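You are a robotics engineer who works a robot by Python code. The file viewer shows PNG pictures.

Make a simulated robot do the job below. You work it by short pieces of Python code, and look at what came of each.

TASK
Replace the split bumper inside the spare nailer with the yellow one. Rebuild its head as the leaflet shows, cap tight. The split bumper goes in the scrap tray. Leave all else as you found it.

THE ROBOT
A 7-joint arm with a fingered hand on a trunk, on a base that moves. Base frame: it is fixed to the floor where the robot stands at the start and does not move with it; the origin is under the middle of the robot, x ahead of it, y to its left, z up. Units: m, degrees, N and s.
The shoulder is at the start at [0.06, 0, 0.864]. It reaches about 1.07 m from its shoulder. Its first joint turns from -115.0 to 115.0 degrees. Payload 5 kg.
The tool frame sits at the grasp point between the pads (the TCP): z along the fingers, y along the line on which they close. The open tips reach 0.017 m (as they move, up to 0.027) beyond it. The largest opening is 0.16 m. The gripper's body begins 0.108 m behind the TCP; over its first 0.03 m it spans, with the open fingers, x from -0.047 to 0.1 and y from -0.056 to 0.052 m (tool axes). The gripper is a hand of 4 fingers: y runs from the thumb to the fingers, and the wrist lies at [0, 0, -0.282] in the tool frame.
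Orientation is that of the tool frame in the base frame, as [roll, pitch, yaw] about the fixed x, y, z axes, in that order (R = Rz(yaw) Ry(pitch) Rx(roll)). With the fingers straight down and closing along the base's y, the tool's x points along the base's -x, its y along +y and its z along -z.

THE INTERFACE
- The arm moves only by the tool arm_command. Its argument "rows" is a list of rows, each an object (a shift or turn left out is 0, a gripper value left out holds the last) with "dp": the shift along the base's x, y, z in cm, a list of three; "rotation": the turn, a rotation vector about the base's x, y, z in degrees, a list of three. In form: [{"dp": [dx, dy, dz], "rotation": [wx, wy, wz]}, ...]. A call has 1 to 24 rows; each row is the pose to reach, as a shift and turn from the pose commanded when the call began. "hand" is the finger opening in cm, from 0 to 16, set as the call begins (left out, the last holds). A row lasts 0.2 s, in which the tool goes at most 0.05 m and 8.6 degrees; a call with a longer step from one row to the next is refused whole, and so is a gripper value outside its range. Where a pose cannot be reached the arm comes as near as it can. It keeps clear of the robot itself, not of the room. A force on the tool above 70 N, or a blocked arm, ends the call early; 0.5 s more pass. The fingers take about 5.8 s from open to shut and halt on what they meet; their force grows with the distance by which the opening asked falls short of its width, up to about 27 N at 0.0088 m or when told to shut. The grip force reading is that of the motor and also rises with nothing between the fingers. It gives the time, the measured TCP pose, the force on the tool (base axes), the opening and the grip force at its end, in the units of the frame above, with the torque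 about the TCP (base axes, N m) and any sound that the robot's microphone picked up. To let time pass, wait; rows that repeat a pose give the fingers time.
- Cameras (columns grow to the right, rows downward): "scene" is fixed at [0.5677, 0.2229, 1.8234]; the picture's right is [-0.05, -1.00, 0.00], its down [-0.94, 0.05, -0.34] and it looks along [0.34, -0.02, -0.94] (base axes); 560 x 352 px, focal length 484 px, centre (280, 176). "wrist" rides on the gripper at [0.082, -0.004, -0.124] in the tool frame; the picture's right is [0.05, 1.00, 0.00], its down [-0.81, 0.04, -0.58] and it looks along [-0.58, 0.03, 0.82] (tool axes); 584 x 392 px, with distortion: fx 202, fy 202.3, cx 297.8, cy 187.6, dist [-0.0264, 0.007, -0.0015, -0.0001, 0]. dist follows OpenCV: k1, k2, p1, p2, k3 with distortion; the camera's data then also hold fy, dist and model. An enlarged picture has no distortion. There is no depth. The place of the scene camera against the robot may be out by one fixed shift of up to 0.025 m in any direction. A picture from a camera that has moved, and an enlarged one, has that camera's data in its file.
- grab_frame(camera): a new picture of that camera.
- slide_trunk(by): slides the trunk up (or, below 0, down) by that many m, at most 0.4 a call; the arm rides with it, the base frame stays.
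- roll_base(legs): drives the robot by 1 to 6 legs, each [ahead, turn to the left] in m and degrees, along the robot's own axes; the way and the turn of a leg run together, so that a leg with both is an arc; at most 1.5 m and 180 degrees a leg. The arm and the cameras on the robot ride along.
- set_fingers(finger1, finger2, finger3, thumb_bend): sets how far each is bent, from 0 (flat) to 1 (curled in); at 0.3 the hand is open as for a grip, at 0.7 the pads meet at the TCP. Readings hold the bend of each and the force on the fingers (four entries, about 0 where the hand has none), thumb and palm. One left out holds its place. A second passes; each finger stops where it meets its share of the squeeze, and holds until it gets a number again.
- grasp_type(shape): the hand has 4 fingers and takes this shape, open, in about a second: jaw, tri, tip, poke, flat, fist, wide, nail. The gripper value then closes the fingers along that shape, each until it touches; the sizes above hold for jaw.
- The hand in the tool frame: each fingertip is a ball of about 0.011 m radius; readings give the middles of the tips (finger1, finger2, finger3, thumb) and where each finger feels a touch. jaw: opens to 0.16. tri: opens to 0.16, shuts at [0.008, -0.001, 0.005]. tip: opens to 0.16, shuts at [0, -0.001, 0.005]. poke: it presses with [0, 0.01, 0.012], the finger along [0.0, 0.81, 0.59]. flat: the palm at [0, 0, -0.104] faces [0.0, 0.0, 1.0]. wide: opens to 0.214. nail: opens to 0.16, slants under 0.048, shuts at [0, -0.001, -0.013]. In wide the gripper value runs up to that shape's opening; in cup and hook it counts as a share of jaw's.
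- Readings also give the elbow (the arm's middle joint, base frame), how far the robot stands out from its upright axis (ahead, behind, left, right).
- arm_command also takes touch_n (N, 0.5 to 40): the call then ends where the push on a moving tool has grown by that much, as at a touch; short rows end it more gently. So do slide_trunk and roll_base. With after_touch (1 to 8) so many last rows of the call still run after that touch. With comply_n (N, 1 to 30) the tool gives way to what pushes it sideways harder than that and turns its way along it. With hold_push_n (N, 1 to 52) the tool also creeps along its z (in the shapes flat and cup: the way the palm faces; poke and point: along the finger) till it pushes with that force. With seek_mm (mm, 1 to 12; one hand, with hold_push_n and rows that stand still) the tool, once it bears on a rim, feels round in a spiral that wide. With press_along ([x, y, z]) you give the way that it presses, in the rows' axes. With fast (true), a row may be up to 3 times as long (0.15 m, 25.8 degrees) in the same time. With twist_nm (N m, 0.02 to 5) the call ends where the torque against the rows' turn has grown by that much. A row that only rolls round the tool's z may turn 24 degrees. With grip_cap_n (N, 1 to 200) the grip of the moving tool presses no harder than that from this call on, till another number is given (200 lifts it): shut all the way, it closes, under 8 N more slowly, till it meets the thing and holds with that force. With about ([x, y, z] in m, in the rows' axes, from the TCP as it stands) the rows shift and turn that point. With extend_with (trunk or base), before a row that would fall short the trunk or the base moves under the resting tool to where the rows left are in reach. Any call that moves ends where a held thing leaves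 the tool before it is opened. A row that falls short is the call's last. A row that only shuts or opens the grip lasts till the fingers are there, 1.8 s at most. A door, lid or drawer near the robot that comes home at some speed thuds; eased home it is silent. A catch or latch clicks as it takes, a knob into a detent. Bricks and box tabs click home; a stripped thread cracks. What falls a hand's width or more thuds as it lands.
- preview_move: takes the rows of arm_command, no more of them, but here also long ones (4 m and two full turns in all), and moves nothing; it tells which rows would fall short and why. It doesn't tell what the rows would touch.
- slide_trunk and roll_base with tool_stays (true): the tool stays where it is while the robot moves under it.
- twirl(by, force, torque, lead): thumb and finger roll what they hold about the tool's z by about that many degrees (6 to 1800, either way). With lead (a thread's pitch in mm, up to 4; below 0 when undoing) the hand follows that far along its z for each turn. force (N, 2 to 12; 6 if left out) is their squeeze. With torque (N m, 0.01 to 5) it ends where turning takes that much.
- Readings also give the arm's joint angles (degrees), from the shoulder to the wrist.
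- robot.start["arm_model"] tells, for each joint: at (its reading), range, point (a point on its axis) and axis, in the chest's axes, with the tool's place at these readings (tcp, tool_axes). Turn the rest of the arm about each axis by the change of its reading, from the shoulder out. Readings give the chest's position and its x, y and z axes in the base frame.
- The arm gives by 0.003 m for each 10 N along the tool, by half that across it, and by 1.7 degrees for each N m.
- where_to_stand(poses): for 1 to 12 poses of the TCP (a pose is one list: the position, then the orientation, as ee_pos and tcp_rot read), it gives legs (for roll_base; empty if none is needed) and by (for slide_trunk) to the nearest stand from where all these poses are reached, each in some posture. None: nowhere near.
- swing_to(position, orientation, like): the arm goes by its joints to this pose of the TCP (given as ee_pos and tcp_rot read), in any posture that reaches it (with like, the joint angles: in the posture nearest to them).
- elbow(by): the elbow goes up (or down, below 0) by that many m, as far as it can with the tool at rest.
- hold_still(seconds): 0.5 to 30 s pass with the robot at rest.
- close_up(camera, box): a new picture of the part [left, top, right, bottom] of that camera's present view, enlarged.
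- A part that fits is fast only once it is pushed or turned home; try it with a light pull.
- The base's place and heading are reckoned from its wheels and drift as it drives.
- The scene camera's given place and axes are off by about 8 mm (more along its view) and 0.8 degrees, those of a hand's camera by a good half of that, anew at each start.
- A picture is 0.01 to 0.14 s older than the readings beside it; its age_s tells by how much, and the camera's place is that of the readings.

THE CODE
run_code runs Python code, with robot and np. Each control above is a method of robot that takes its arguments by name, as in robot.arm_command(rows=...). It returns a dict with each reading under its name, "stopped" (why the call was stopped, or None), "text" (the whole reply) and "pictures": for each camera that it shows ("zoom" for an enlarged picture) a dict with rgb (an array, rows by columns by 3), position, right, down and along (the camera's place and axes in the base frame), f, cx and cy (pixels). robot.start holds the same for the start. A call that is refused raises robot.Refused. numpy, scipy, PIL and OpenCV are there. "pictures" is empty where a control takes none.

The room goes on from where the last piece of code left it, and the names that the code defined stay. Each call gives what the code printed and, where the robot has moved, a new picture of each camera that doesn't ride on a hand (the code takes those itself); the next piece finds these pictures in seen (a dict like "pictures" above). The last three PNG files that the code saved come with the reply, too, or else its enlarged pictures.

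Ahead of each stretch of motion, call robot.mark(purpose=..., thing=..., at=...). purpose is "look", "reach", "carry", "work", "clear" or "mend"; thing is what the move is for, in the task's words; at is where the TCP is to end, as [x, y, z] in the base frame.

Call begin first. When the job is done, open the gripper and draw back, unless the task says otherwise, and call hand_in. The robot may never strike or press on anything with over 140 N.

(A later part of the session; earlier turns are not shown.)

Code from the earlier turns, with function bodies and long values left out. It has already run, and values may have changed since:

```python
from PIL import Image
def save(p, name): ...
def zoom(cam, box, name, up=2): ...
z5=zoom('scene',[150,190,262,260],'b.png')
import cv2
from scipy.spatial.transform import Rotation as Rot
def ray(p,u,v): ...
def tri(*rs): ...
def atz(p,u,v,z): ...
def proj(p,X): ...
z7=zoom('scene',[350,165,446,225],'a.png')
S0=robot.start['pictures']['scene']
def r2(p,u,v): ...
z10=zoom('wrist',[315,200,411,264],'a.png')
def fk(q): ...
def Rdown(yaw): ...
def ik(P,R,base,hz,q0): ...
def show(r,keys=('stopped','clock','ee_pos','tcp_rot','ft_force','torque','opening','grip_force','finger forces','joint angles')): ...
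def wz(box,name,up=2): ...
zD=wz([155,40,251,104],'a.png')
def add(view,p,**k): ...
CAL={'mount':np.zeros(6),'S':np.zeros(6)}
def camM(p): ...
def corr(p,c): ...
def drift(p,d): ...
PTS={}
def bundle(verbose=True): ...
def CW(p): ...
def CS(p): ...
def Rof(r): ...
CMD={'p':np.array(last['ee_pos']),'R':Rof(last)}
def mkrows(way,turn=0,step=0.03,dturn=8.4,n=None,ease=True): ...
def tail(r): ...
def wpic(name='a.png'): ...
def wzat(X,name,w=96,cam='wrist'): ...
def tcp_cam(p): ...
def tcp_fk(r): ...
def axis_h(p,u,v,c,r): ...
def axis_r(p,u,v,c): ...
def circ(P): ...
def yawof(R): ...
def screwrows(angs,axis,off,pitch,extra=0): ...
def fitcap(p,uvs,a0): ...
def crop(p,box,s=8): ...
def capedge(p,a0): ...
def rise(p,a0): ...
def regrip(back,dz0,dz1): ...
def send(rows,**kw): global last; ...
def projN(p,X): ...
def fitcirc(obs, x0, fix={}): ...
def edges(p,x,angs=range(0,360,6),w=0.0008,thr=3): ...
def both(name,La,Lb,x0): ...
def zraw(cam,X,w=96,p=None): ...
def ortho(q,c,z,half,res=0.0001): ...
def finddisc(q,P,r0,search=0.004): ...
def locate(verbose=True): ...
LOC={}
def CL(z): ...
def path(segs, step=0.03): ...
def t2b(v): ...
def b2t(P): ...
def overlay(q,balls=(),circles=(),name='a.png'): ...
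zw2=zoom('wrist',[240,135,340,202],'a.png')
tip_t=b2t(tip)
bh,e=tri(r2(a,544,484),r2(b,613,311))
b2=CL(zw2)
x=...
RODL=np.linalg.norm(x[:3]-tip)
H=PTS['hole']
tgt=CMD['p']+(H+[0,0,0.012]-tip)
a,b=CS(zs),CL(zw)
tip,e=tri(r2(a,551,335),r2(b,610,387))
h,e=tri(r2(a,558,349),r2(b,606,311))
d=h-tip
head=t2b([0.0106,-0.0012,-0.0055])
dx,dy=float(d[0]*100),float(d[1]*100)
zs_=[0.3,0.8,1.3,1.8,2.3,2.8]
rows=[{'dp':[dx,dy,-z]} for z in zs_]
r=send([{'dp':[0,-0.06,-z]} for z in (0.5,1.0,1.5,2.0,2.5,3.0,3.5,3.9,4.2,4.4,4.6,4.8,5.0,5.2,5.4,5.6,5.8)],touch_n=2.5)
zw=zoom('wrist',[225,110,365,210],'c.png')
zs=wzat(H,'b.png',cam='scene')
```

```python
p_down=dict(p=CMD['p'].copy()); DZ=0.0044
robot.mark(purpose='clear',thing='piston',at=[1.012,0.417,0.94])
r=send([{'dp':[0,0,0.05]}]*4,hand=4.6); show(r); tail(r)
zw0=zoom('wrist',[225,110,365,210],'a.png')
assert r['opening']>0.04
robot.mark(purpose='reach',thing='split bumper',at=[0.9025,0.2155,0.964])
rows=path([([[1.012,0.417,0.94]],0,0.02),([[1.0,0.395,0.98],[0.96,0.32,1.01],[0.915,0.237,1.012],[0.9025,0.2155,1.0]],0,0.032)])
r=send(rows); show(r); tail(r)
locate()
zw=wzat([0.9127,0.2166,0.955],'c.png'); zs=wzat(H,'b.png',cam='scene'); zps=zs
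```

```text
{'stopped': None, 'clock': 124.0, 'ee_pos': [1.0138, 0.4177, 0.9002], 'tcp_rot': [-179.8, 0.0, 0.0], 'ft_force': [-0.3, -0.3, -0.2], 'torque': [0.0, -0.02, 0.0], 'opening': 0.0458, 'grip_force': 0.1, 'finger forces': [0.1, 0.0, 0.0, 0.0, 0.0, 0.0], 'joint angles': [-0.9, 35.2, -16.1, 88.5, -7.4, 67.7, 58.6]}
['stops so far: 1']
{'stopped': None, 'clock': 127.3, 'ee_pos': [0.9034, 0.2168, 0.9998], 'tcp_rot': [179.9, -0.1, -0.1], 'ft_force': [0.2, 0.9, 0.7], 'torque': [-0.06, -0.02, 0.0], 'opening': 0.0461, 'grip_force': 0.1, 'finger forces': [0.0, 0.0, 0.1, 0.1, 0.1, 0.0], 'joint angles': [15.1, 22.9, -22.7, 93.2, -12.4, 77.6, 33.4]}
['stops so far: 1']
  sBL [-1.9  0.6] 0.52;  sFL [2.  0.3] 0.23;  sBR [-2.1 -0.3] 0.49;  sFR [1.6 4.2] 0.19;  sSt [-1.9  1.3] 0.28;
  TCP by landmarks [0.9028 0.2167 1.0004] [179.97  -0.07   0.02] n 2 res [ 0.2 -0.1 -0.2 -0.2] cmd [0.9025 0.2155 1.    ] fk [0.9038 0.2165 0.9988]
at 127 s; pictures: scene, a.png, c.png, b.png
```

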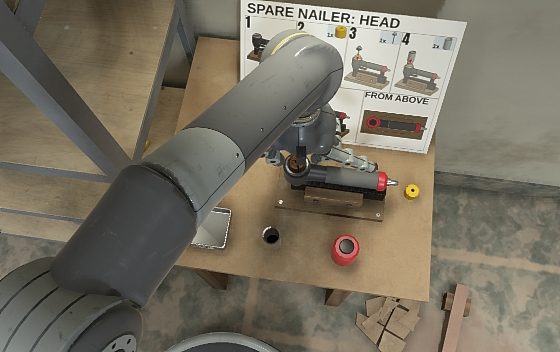

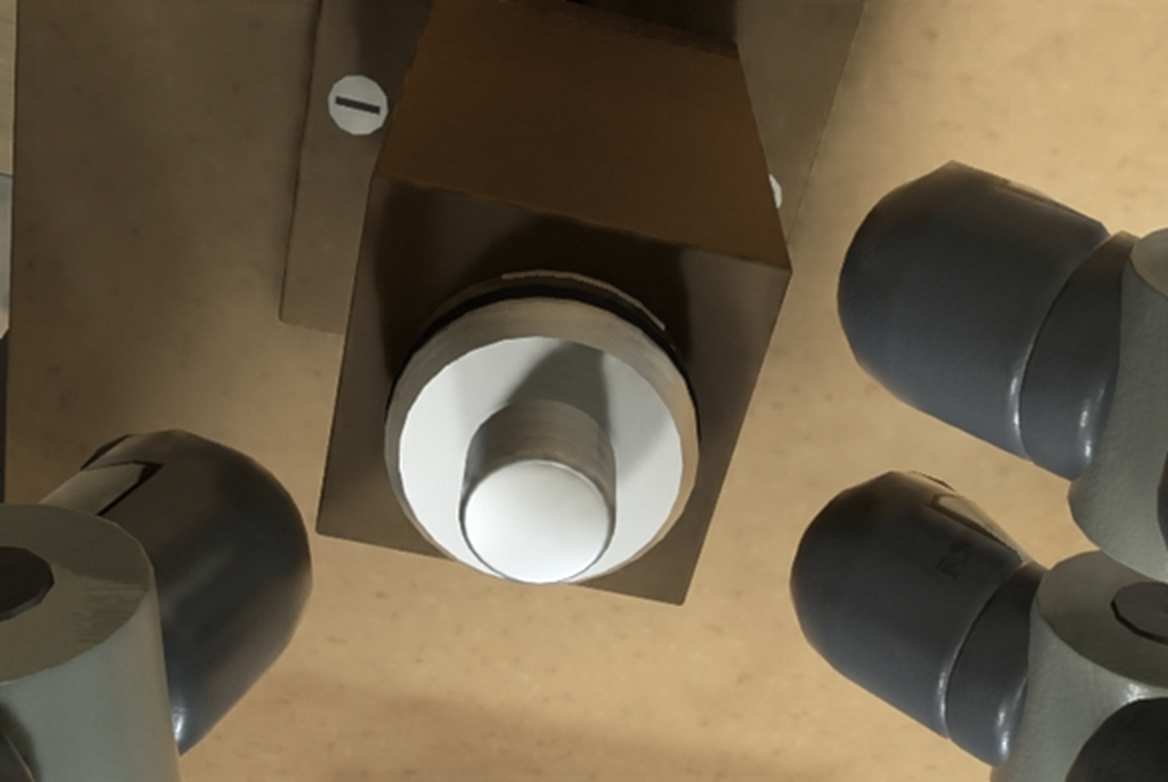

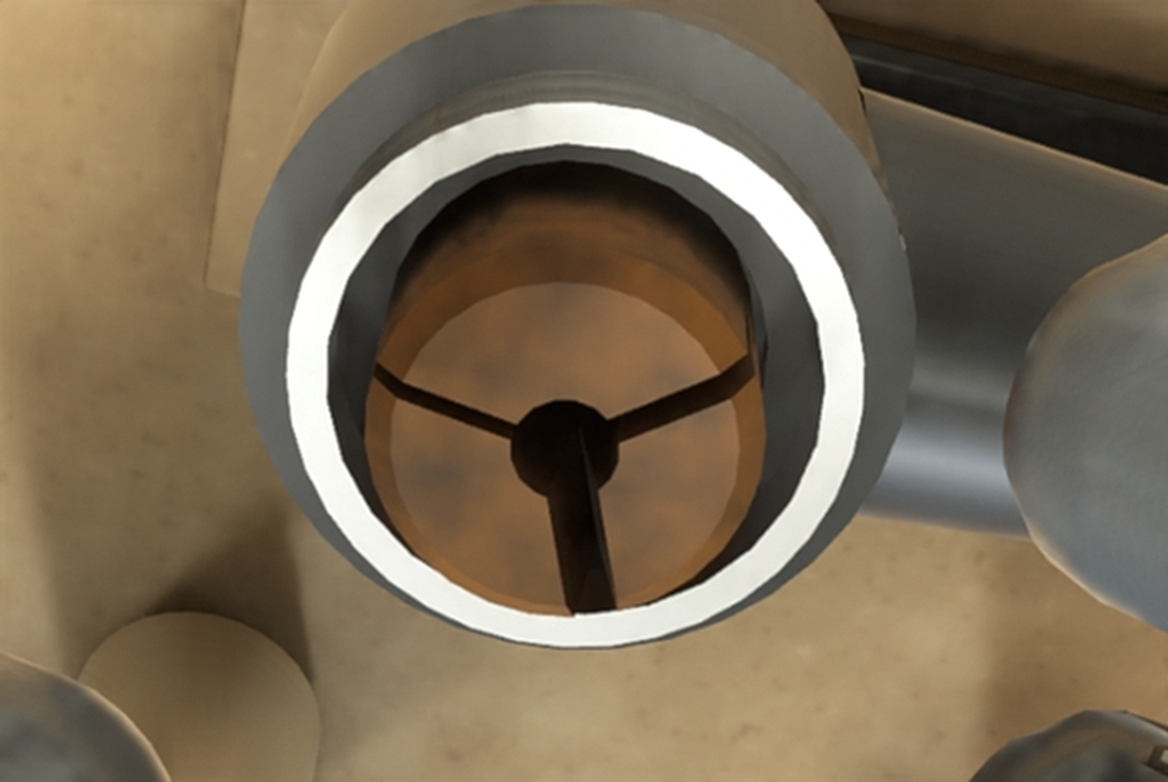

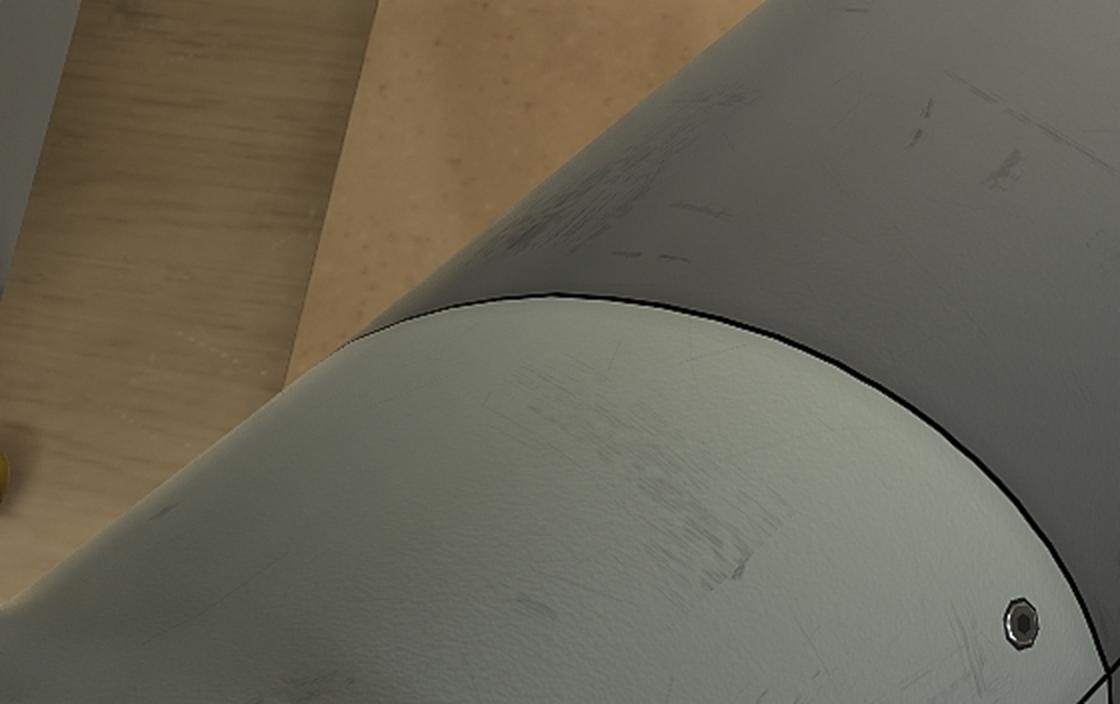

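```python
def go(P,R,n):
    rv=Rot.from_matrix(R@CMD['R'].T).as_rotvec(degrees=True); w=np.ones(n)
    if n>2: w[0]=w[-1]=.5
    return [{'dp':[float(x) for x in (np.array(P)-CMD['p'])*100*t],'rotation':[float(x) for x in rv*t]} for t in np.cumsum(w)/w.sum()]
def Rlev(yaw,t=2.5): return Rot.from_euler('xyz',[180-t,0,yaw],degrees=True).as_matrix()
r=send(go([0.9021,0.2155,0.9635],Rlev(0),4),hand=4.0); show(r); print(r['fingertips'])
r=send([{'dp':[0,0,0]}]*2,hand=0,grip_cap_n=10); show(r); tail(r); print(r['fingertips'],r.get('touch'),r.get('mean force'))
locate()
W=wpic('a.png'); zw=zoom('wrist',[225,110,365,210],'c.png'); zt=zoom('wrist',[90,115,210,200],'b.png')
```

```text
{'stopped': None, 'clock': 128.4, 'ee_pos': [0.9042, 0.216, 0.9631], 'tcp_rot': [177.6, 0.2, -0.1], 'ft_force': [0.2, 0.0, -0.3], 'torque': [0.0, -0.01, -0.02], 'opening': 0.0406, 'grip_force': 0.2, 'finger forces': [0.0, 0.0, 0.0, 0.0, 0.1, 0.1], 'joint angles': [13.7, 24.4, -22.9, 96.7, -11.2, 70.4, 37.3]}
[[0.0296, 0.0314, 0.0069], [0.0005, 0.03, 0.006], [-0.0295, 0.1235, -0.0136], [-0.0001, -0.0316, 0.0042]]
{'stopped': None, 'clock': 130.7, 'ee_pos': [0.9042, 0.2161, 0.9635], 'tcp_rot': [177.6, 0.2, -0.1], 'ft_force': [-0.4, 0.0, 0.9], 'torque': [0.01, -0.01, -0.01], 'opening': 0.0164, 'grip_force': 7.1, 'finger forces': [2.2, 2.1, 0.1, 0.0, 5.0, 0.1], 'joint angles': [13.7, 24.4, -22.9, 96.7, -11.2, 70.4, 37.3]}
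['stops so far: 1']
[[0.0299, 0.0127, 0.0054], [0.0007, 0.0199, 0.0066], [-0.0302, 0.1096, -0.003], [-0.0004, -0.0216, 0.0043]] [[0.0232, 0.0084, 0.0078], [0.0029, 0.0123, 0.008], None, [0.0045, -0.0131, 0.0076]] [-0.17, 0.16, 0.04]
  sBL [-1.   0.8] 0.55;  sFL [ 1.8 -4.5] 0.22;  sBR [-1.2  0.4] 0.43;  sFR [0.1 4.1] 0.16;
  TCP by landmarks [0.9027 0.2167 0.9646] [177.64   0.21  -0.04] n 2 res [ 0.1  0.1 -0.  -0.2] cmd [0.9021 0.2155 0.9635] fk [0.9037 0.2163 0.9633]
at 131 s; pictures: scene, a.png, c.png, b.png
```

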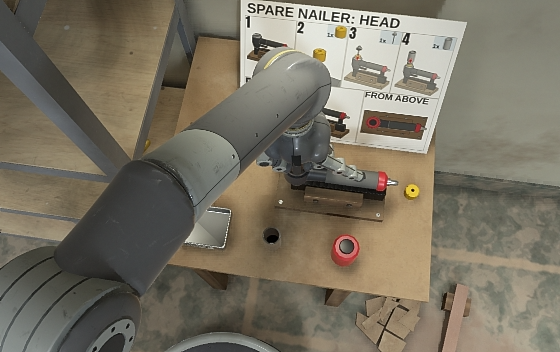

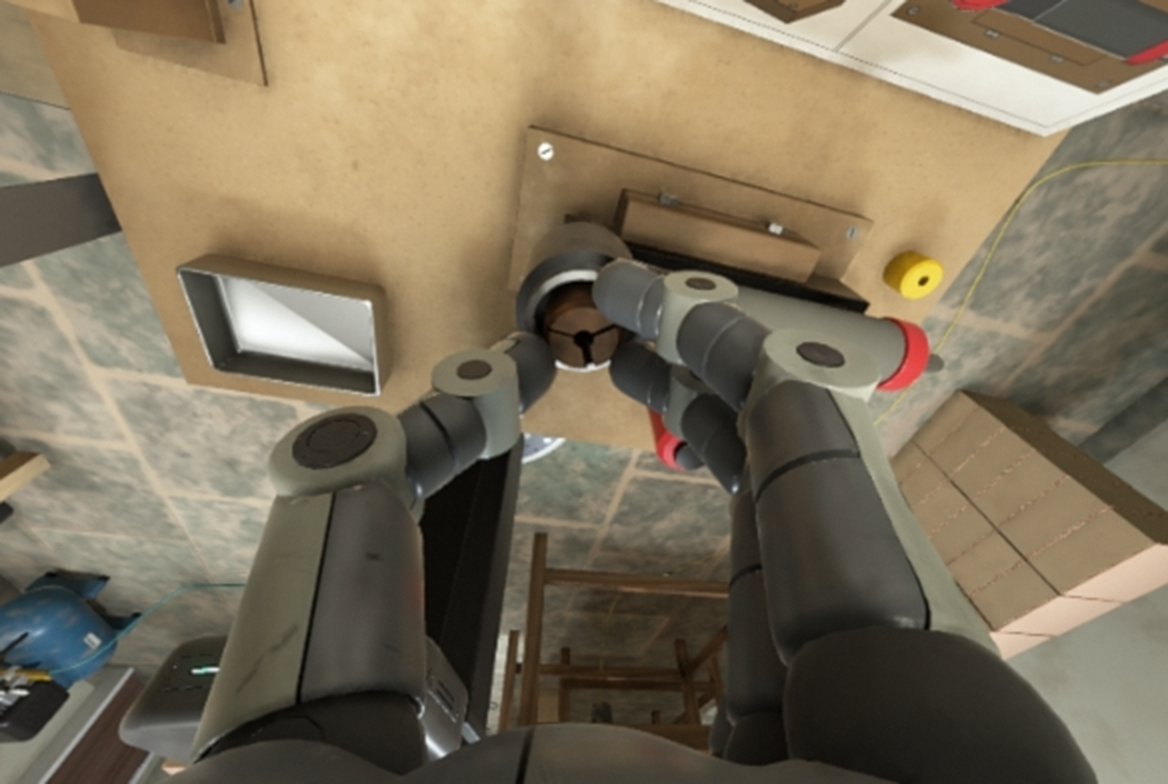

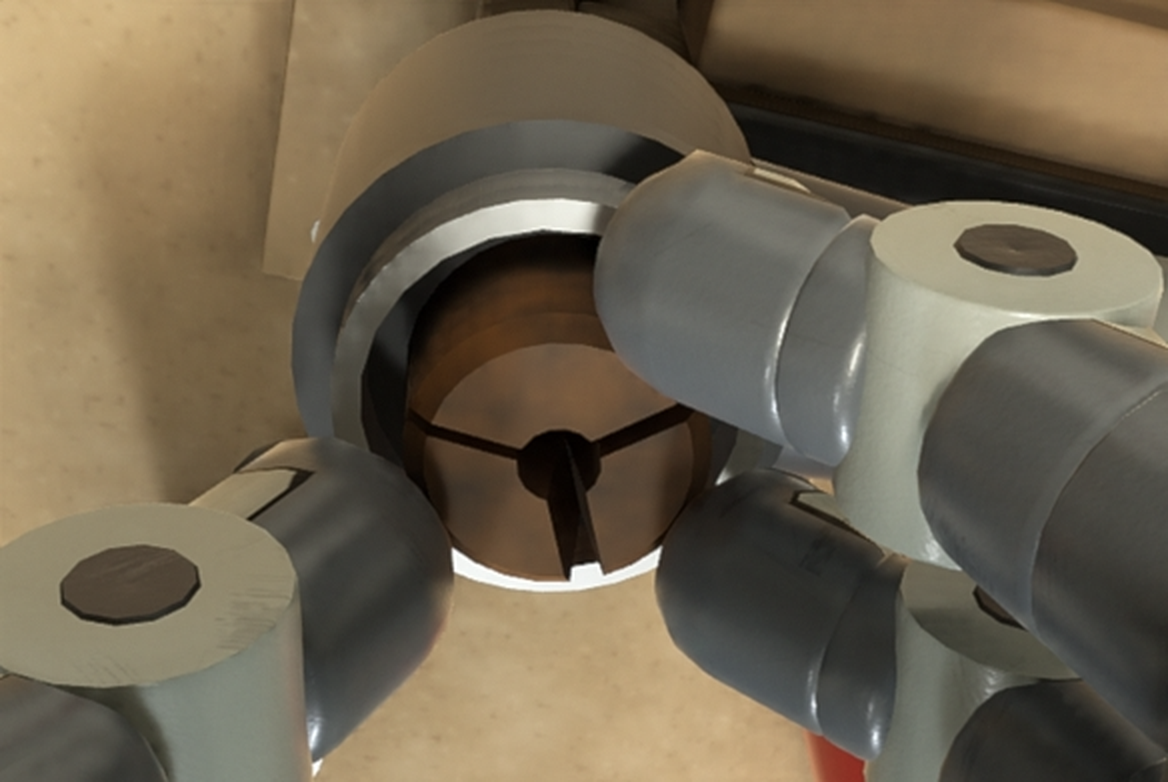

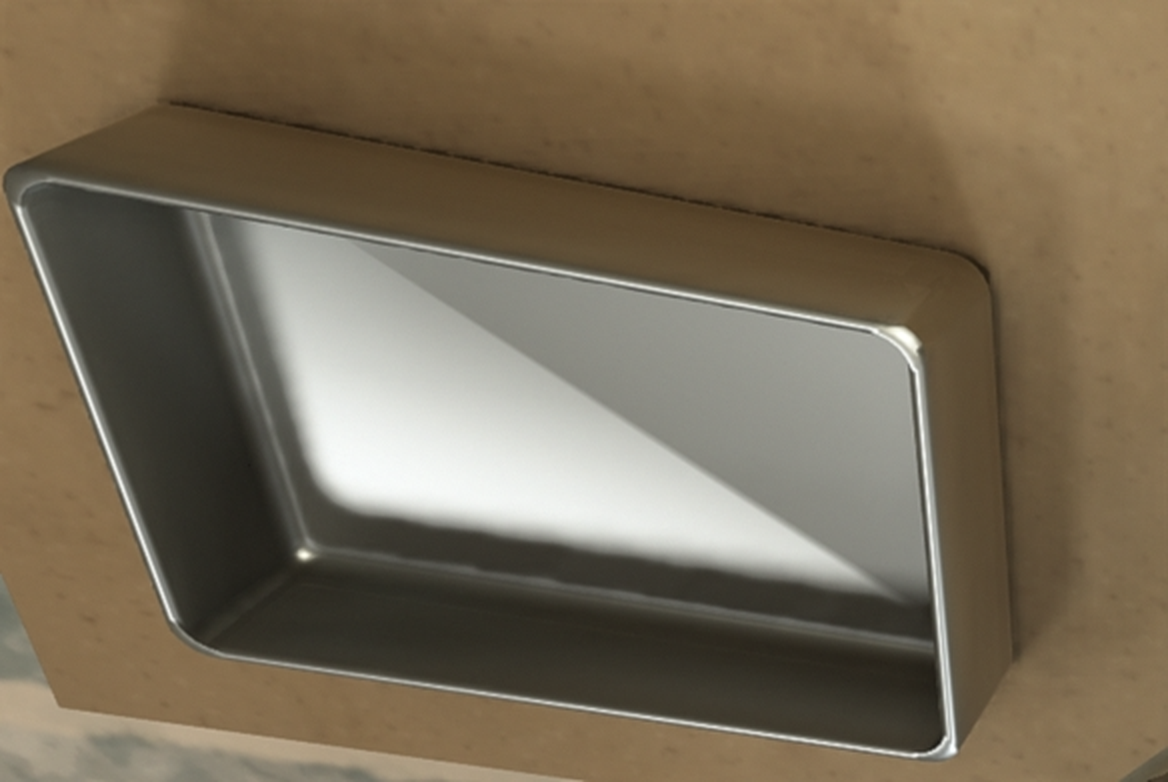

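```python
a,b=CS(z5),CL(zt)
T=[tri(r2(a,*s),r2(b,*w)) for s,w in (((270,130),(14,183)),((808,200),(912,338)),((738,577),(948,750)),((190,497),(188,640)))]
for t in T: print(t)
TC=np.mean([t[0] for t in T],0); print(TC)
b_grip=dict(p=CMD['p'].copy(),loc=LOC['p'].copy())
robot.mark(purpose='carry',thing='split bumper',at=[float(TC[0]-0.015),float(TC[1]),0.836])
r=send([{'dp':[0,0,z]} for z in (0.2,0.5,1.0,1.6,2.4,3.2,3.6)]); show(r); tail(r); print(r['fingertips'],r.get('touch'))
locate()
zw=zoom('wrist',[225,100,365,200],'c.png'); zs=zoom('scene',[250,130,346,190],'b.png')
```

```text
(array([0.8839, 0.4702, 0.8353]), [0.0001, 0.0001])
(array([0.8635, 0.3567, 0.8346]), [0.0, 0.0])
(array([0.7846, 0.372 , 0.8331]), [0.0004, 0.0004])
(array([0.8064, 0.4848, 0.8341]), [0.0005, 0.0005])
[0.8346 0.4209 0.8343]
{'stopped': None, 'clock': 132.6, 'ee_pos': [0.9034, 0.2163, 0.9986], 'tcp_rot': [177.6, 0.1, -0.2], 'ft_force': [-0.2, -0.1, -0.3], 'torque': [0.0, 0.0, -0.01], 'opening': 0.0119, 'grip_force': 7.0, 'finger forces': [2.8, 1.8, 0.0, 0.0, 3.9, 0.0], 'joint angles': [13.3, 22.4, -23.4, 94.1, -14.0, 75.9, 36.0]}
['stops so far: 1']
[[0.03, 0.009, 0.0057], [-0.0004, 0.0164, 0.005], [-0.03, 0.1043, 0.0006], [0.0002, -0.0182, 0.0024]] [[0.0236, 0.0059, 0.0168], [0.0064, 0.0142, 0.0169], None, [0.0058, -0.0087, 0.0074]]
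  sBL [-0.2 -1.1] 0.55;  sFL [ 2.6 -4.6] 0.22;  sBR [-0.5 -1.5] 0.49;  sFR [0.4 1.3] 0.12;  sSt [-0.3 -0.7] 0.33;
  TCP by landmarks [0.9025 0.2167 0.9998] [177.56   0.18  -0.06] n 2 res [-0.1  0.3 -0.  -0.4] cmd [0.9021 0.2155 0.9995] fk [0.9037 0.2165 0.9985]
at 133 s; pictures: scene, c.png, b.png
```

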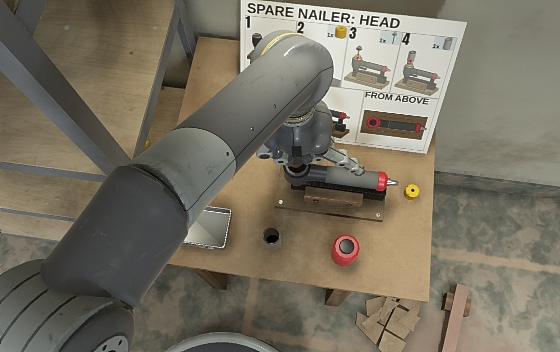

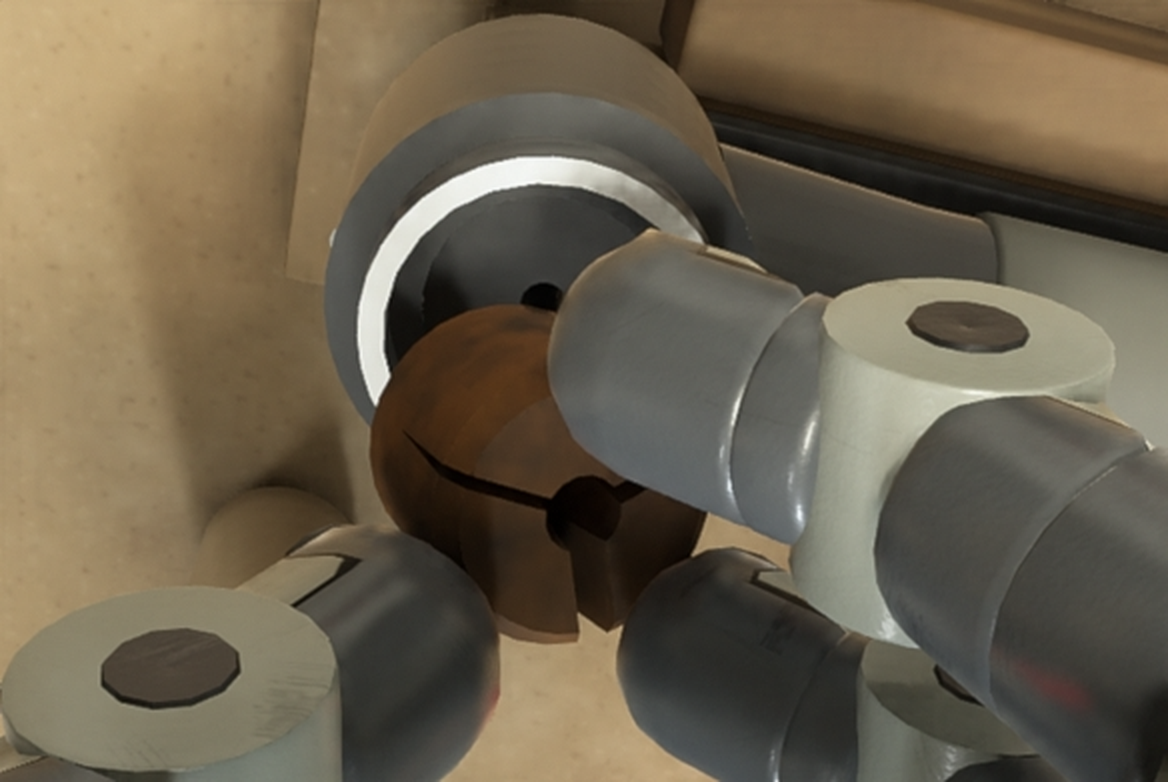

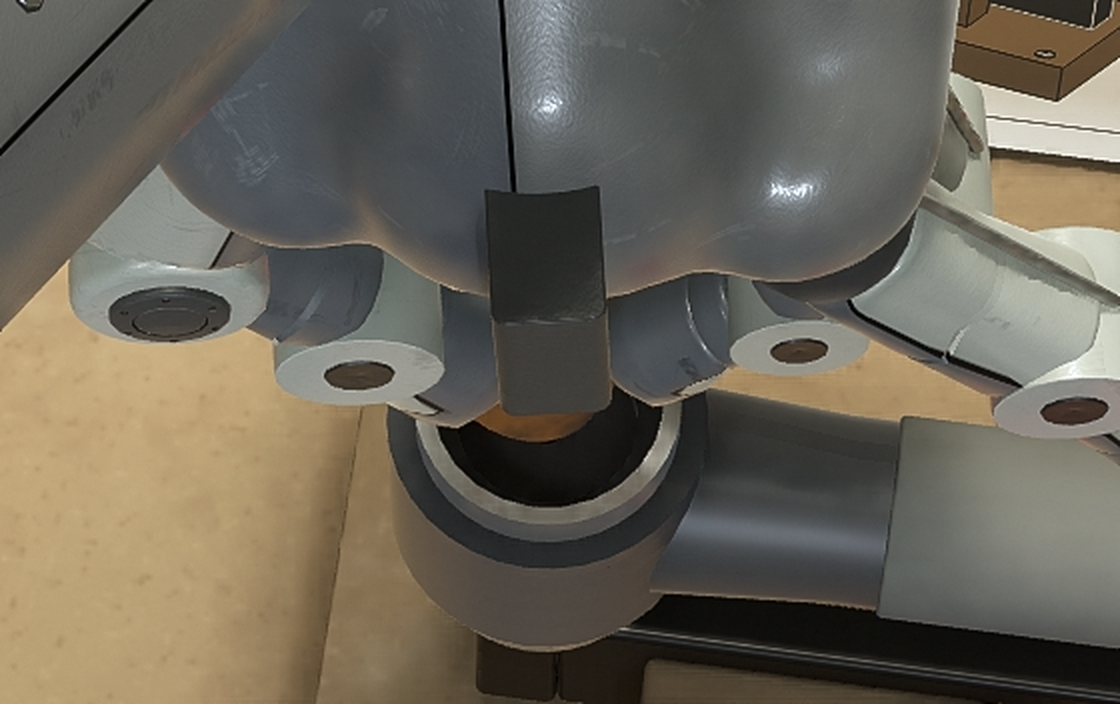

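```python
import time
zw_a=zw
time.sleep(1.5)
rr_=robot.close_up(camera='wrist',box=[225,100,365,200]); zw=rr_['pictures']['zoom']; print(rr_['text'][:600])
g=lambda p: cv2.cvtColor(np.ascontiguousarray(p['rgb']),cv2.COLOR_RGB2GRAY).astype(np.float32)[150:325,180:330]
print(cv2.phaseCorrelate(g(zw_a),g(zw)))
zw=zoom('wrist',[245,125,341,189],'c.png')
Image.fromarray((255*(zw['rgb']/255.)**0.55).astype(np.uint8)).resize((1168,782),Image.LANCZOS).save('c.png')
```

```text
3.90 times; it has an f, cx and cy of its own
((0.023955463701184954, -0.01359629140206664), 0.9916727159288194)
at 133 s; pictures: c.png
```

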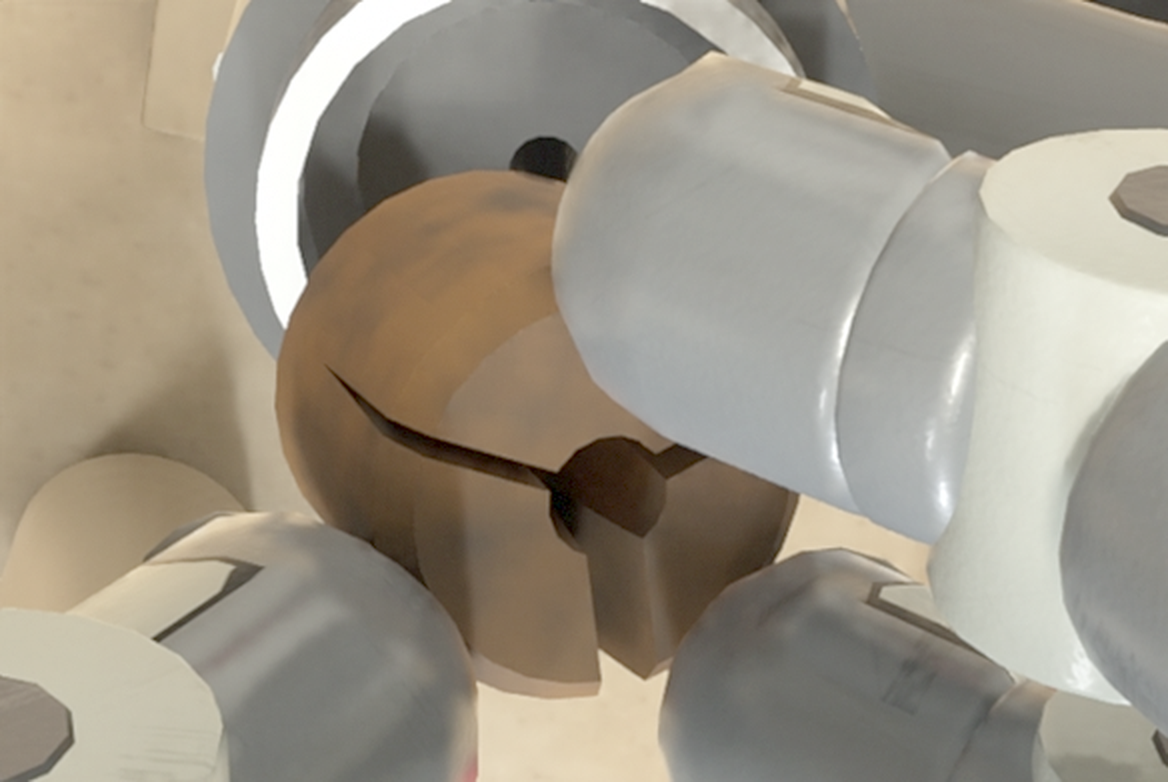

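```python
zA_=zw
r=robot.hold_still(seconds=1.0); last=r; show(r); print(r['fingertips'],r.get('touch'),r.get('mean force'))
zw=zoom('wrist',[245,125,341,189],'c.png')
g=lambda p: cv2.cvtColor(np.ascontiguousarray(p['rgb']),cv2.COLOR_RGB2GRAY).astype(np.float32)[90:350,135:330]
print(cv2.phaseCorrelate(g(zA_),g(zw)))
Image.fromarray((255*(zw['rgb']/255.)**0.55).astype(np.uint8)).resize((1168,782),Image.LANCZOS).save('c.png')
```

```text
{'stopped': None, 'clock': 133.6, 'ee_pos': [0.9034, 0.2164, 0.9987], 'tcp_rot': [177.6, 0.1, -0.2], 'ft_force': [-0.3, 0.0, 0.9], 'torque': [-0.01, -0.01, 0.0], 'opening': 0.0108, 'grip_force': 7.0, 'finger forces': [4.7, 3.1, 0.1, 0.1, 5.4, 0.0], 'joint angles': [13.3, 22.4, -23.4, 94.1, -14.0, 76.0, 36.0]}
[[0.03, 0.009, 0.0057], [0.0001, 0.0171, 0.0057], [-0.0297, 0.1002, 0.0036], [0.0001, -0.0163, 0.0033]] [[0.0234, 0.0052, 0.0169], [0.0059, 0.014, 0.0182], None, [0.0056, -0.0091, 0.006]] [0.0, 0.0, -0.14]
((0.017565925411247463, 0.1601314084797707), 0.7654465202048972)
at 134 s; pictures: scene, c.png
```

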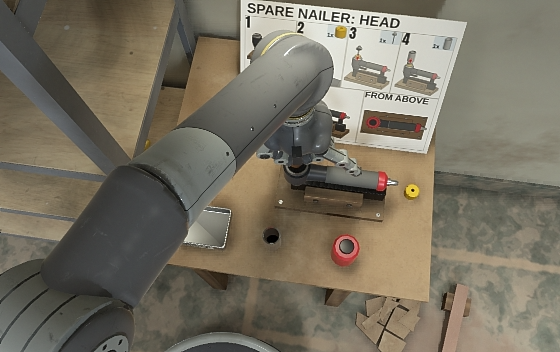

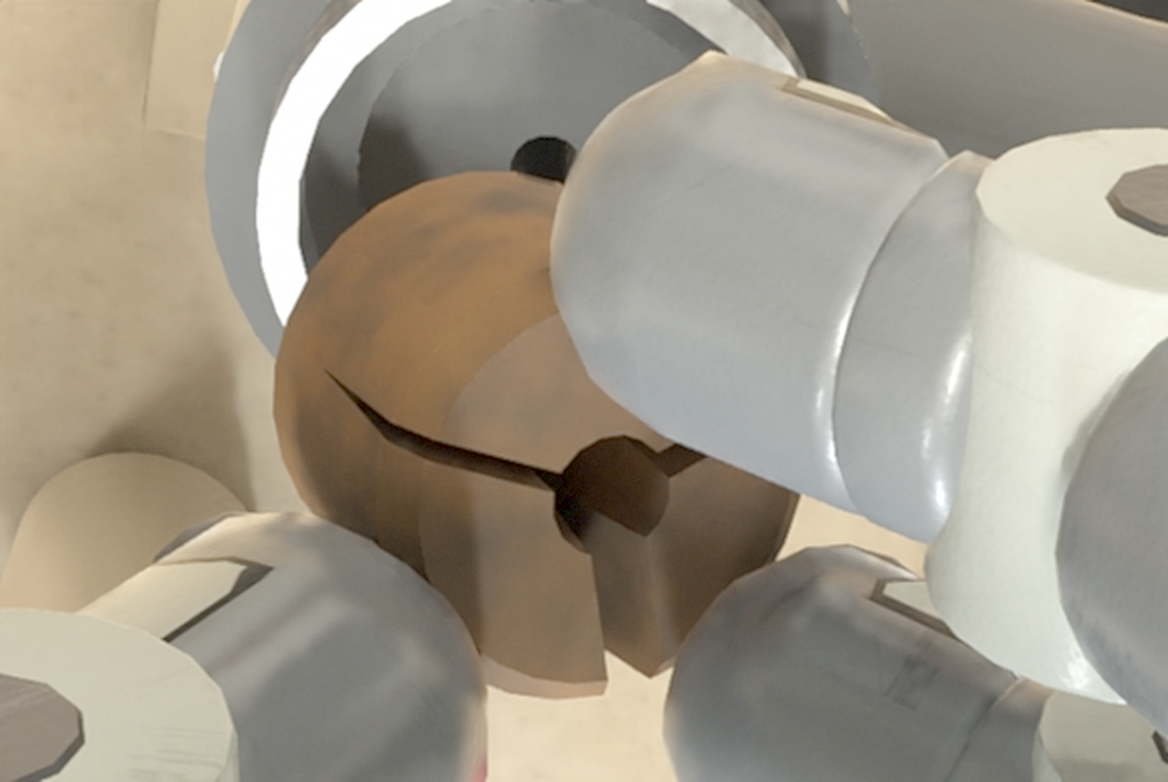

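```python
robot.mark(purpose='carry',thing='split bumper',at=[0.823,0.418,0.845])
rows=path([([[0.885,0.27,1.0],[0.845,0.37,0.985],[0.826,0.41,0.94]],25,0.032),([[0.823,0.418,0.90],[0.823,0.418,0.854]],0,0.025)])
print(len(rows),robot.preview_move(rows=rows)['text'])
r=send(rows); show(r); tail(r); print(r['fingertips'],r.get('touch'))
if not r['stopped']:
    r=send([{'dp':[0,0,-0.2*k]} for k in range(1,8)],touch_n=2); show(r); tail(r)
W=wpic('a.png'); zw=zoom('wrist',[225,100,365,200],'c.png')
```

```text
14 every row is in reach
fingertips at the last pose, as now bent (base frame): [[0.855, 0.423, 0.848], [0.831, 0.403, 0.849], [0.839, 0.315, 0.855], [0.817, 0.434, 0.85]]
{'stopped': None, 'clock': 136.8, 'ee_pos': [0.8244, 0.4204, 0.8538], 'tcp_rot': [177.6, 0.3, 24.6], 'ft_force': [0.2, -0.4, 0.4], 'torque': [-0.02, 0.02, 0.0], 'opening': 0.011, 'grip_force': 6.6, 'finger forces': [5.1, 3.1, 0.1, 0.0, 6.0, 0.0], 'joint angles': [-1.2, 16.0, -13.3, 127.5, -8.3, 41.7, 46.3]}
['stops so far: 1']
[[0.03, 0.009, 0.0057], [-0.0001, 0.0163, 0.0066], [-0.0301, 0.0947, 0.0048], [0.0001, -0.0163, 0.0033]] [[0.0237, 0.0064, 0.0167], [0.0056, 0.0142, 0.0176], None, [0.0061, -0.0102, 0.0071]]
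{'stopped': "stopped in row 7: the force on the tool changed by as much as was asked; the commanded pose now lies on the row's line, as far along as the tool got", 'clock': 138.8, 'ee_pos': [0.8233, 0.4197, 0.8441], 'tcp_rot': [177.5, 0.2, 24.7], 'ft_force': [0.6, 0.0, 1.2], 'torque': [0.02, -0.04, 0.03], 'opening': 0.0097, 'grip_force': 8.3, 'finger forces': [6.3, 3.4, 0.0, 0.1, 8.2, 0.0], 'joint angles': [-0.9, 17.2, -13.1, 127.9, -7.4, 39.8, 46.5]}
['stops so far: 1', "stopped in row 7: the force on the tool changed by as much as was asked; the commanded pose now lies on the row's line, as far along as the tool got"]
at 139 s; pictures: scene, a.png, c.png
```

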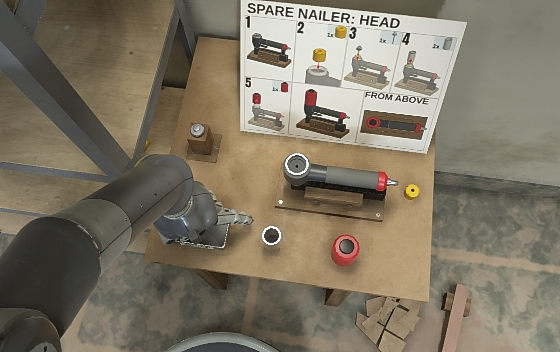

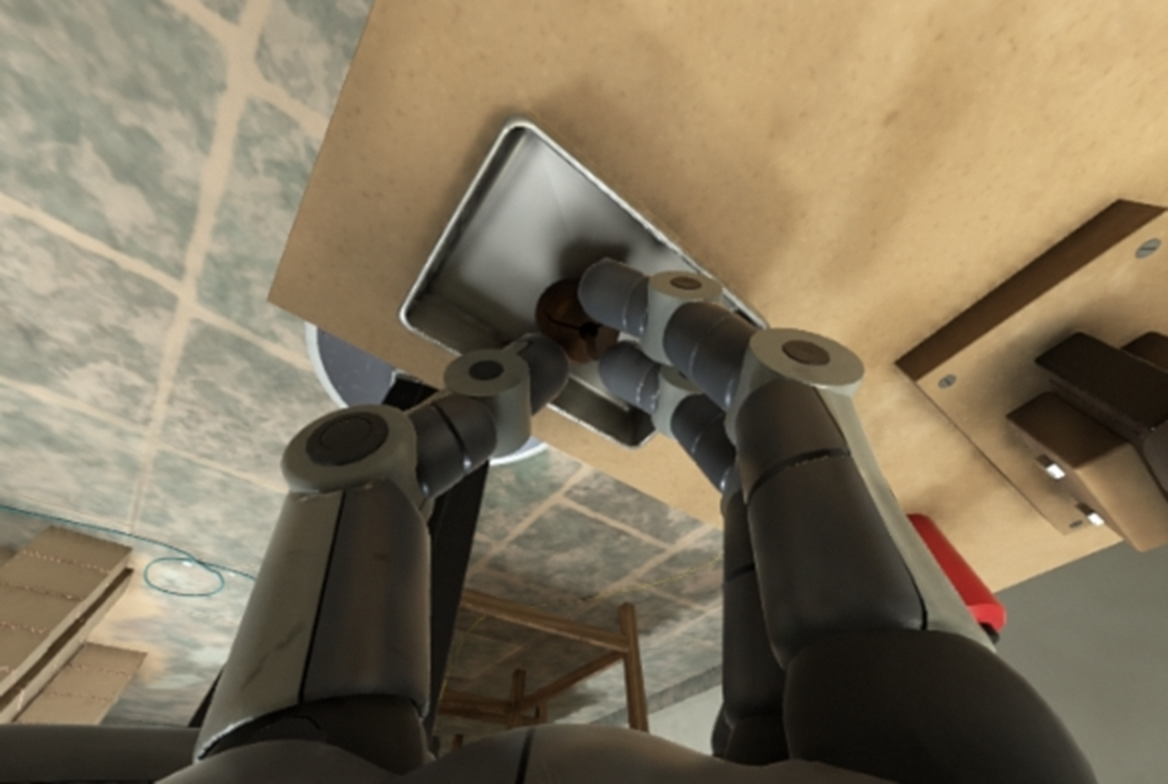

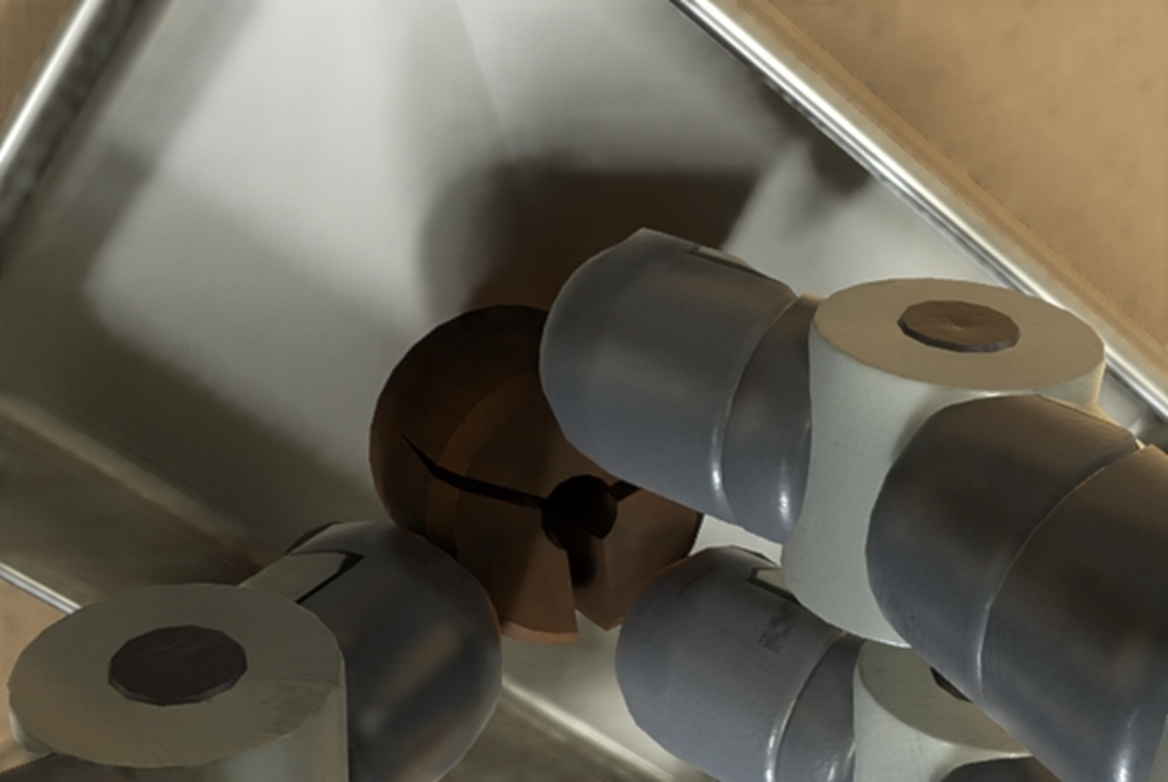

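```python
robot.mark(purpose='clear',thing='split bumper',at=[0.823,0.418,0.90])
r=send([{'dp':[0,0,0.05]}]*4,hand=4.4); show(r); tail(r)
zw=zoom('wrist',[200,60,400,230],'a.png')
zh=zoom('scene',[250,130,346,190],'b.png'); Image.fromarray((255*(zh['rgb']/255.)**0.7).astype(np.uint8)).resize((1120,704),Image.LANCZOS).save('b.png')
zps=wzat(H,'c.png',cam='scene')
noz,e=tri(r2(CS(z7),564,214),r2(CW(zD),168,378),r2(drift(CW(z10),CAL['drift']),660,748)); print(noz,e)
for n,(u,v) in dict(redend=(440,200),red1=(400,80),red2=(378,305),red3=(335,75)).items(): print(n,atz(CS(z7),u/2,v/2,noz[2]))
print('leaflet',atz(CS(S0),241,130,.808),atz(CS(S0),428,153,.808),'yel',PTS['yel'])
print('magazine',atz(CS(z7),378/2,420/2,.8255),[atz(CS(z7),415/2,354/2,z) for z in (.86,.87)])
```

```text
{'stopped': None, 'clock': 140.7, 'ee_pos': [0.8243, 0.4199, 0.8435], 'tcp_rot': [177.6, 0.2, 24.7], 'ft_force': [1.8, -0.5, 0.8], 'torque': [0.01, -0.01, 0.0], 'opening': 0.0449, 'grip_force': 0.1, 'finger forces': [0.0, 0.0, 0.1, 0.0, 1.1, 0.0], 'joint angles': [-0.9, 17.1, -13.1, 127.8, -7.4, 40.0, 46.4]}
['stops so far: 1']
[0.8765 0.0212 0.9183] [0.0003, 0.0006, 0.0004]
redend [0.8799 0.0418 0.9183]
red1 [0.9016 0.0459 0.9183]
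red2 [0.862  0.0541 0.9183]
red3 [0.903  0.0566 0.9183]
leaflet [1.061  0.3355 0.808 ] [ 0.9828 -0.0809  0.808 ] yel [ 0.8898 -0.0291  0.8308]
magazine [0.8709 0.0367 0.8255] [array([0.872 , 0.0362, 0.86  ]), array([0.8688, 0.0384, 0.87  ])]
at 141 s; pictures: scene, a.png, b.png, c.png
```

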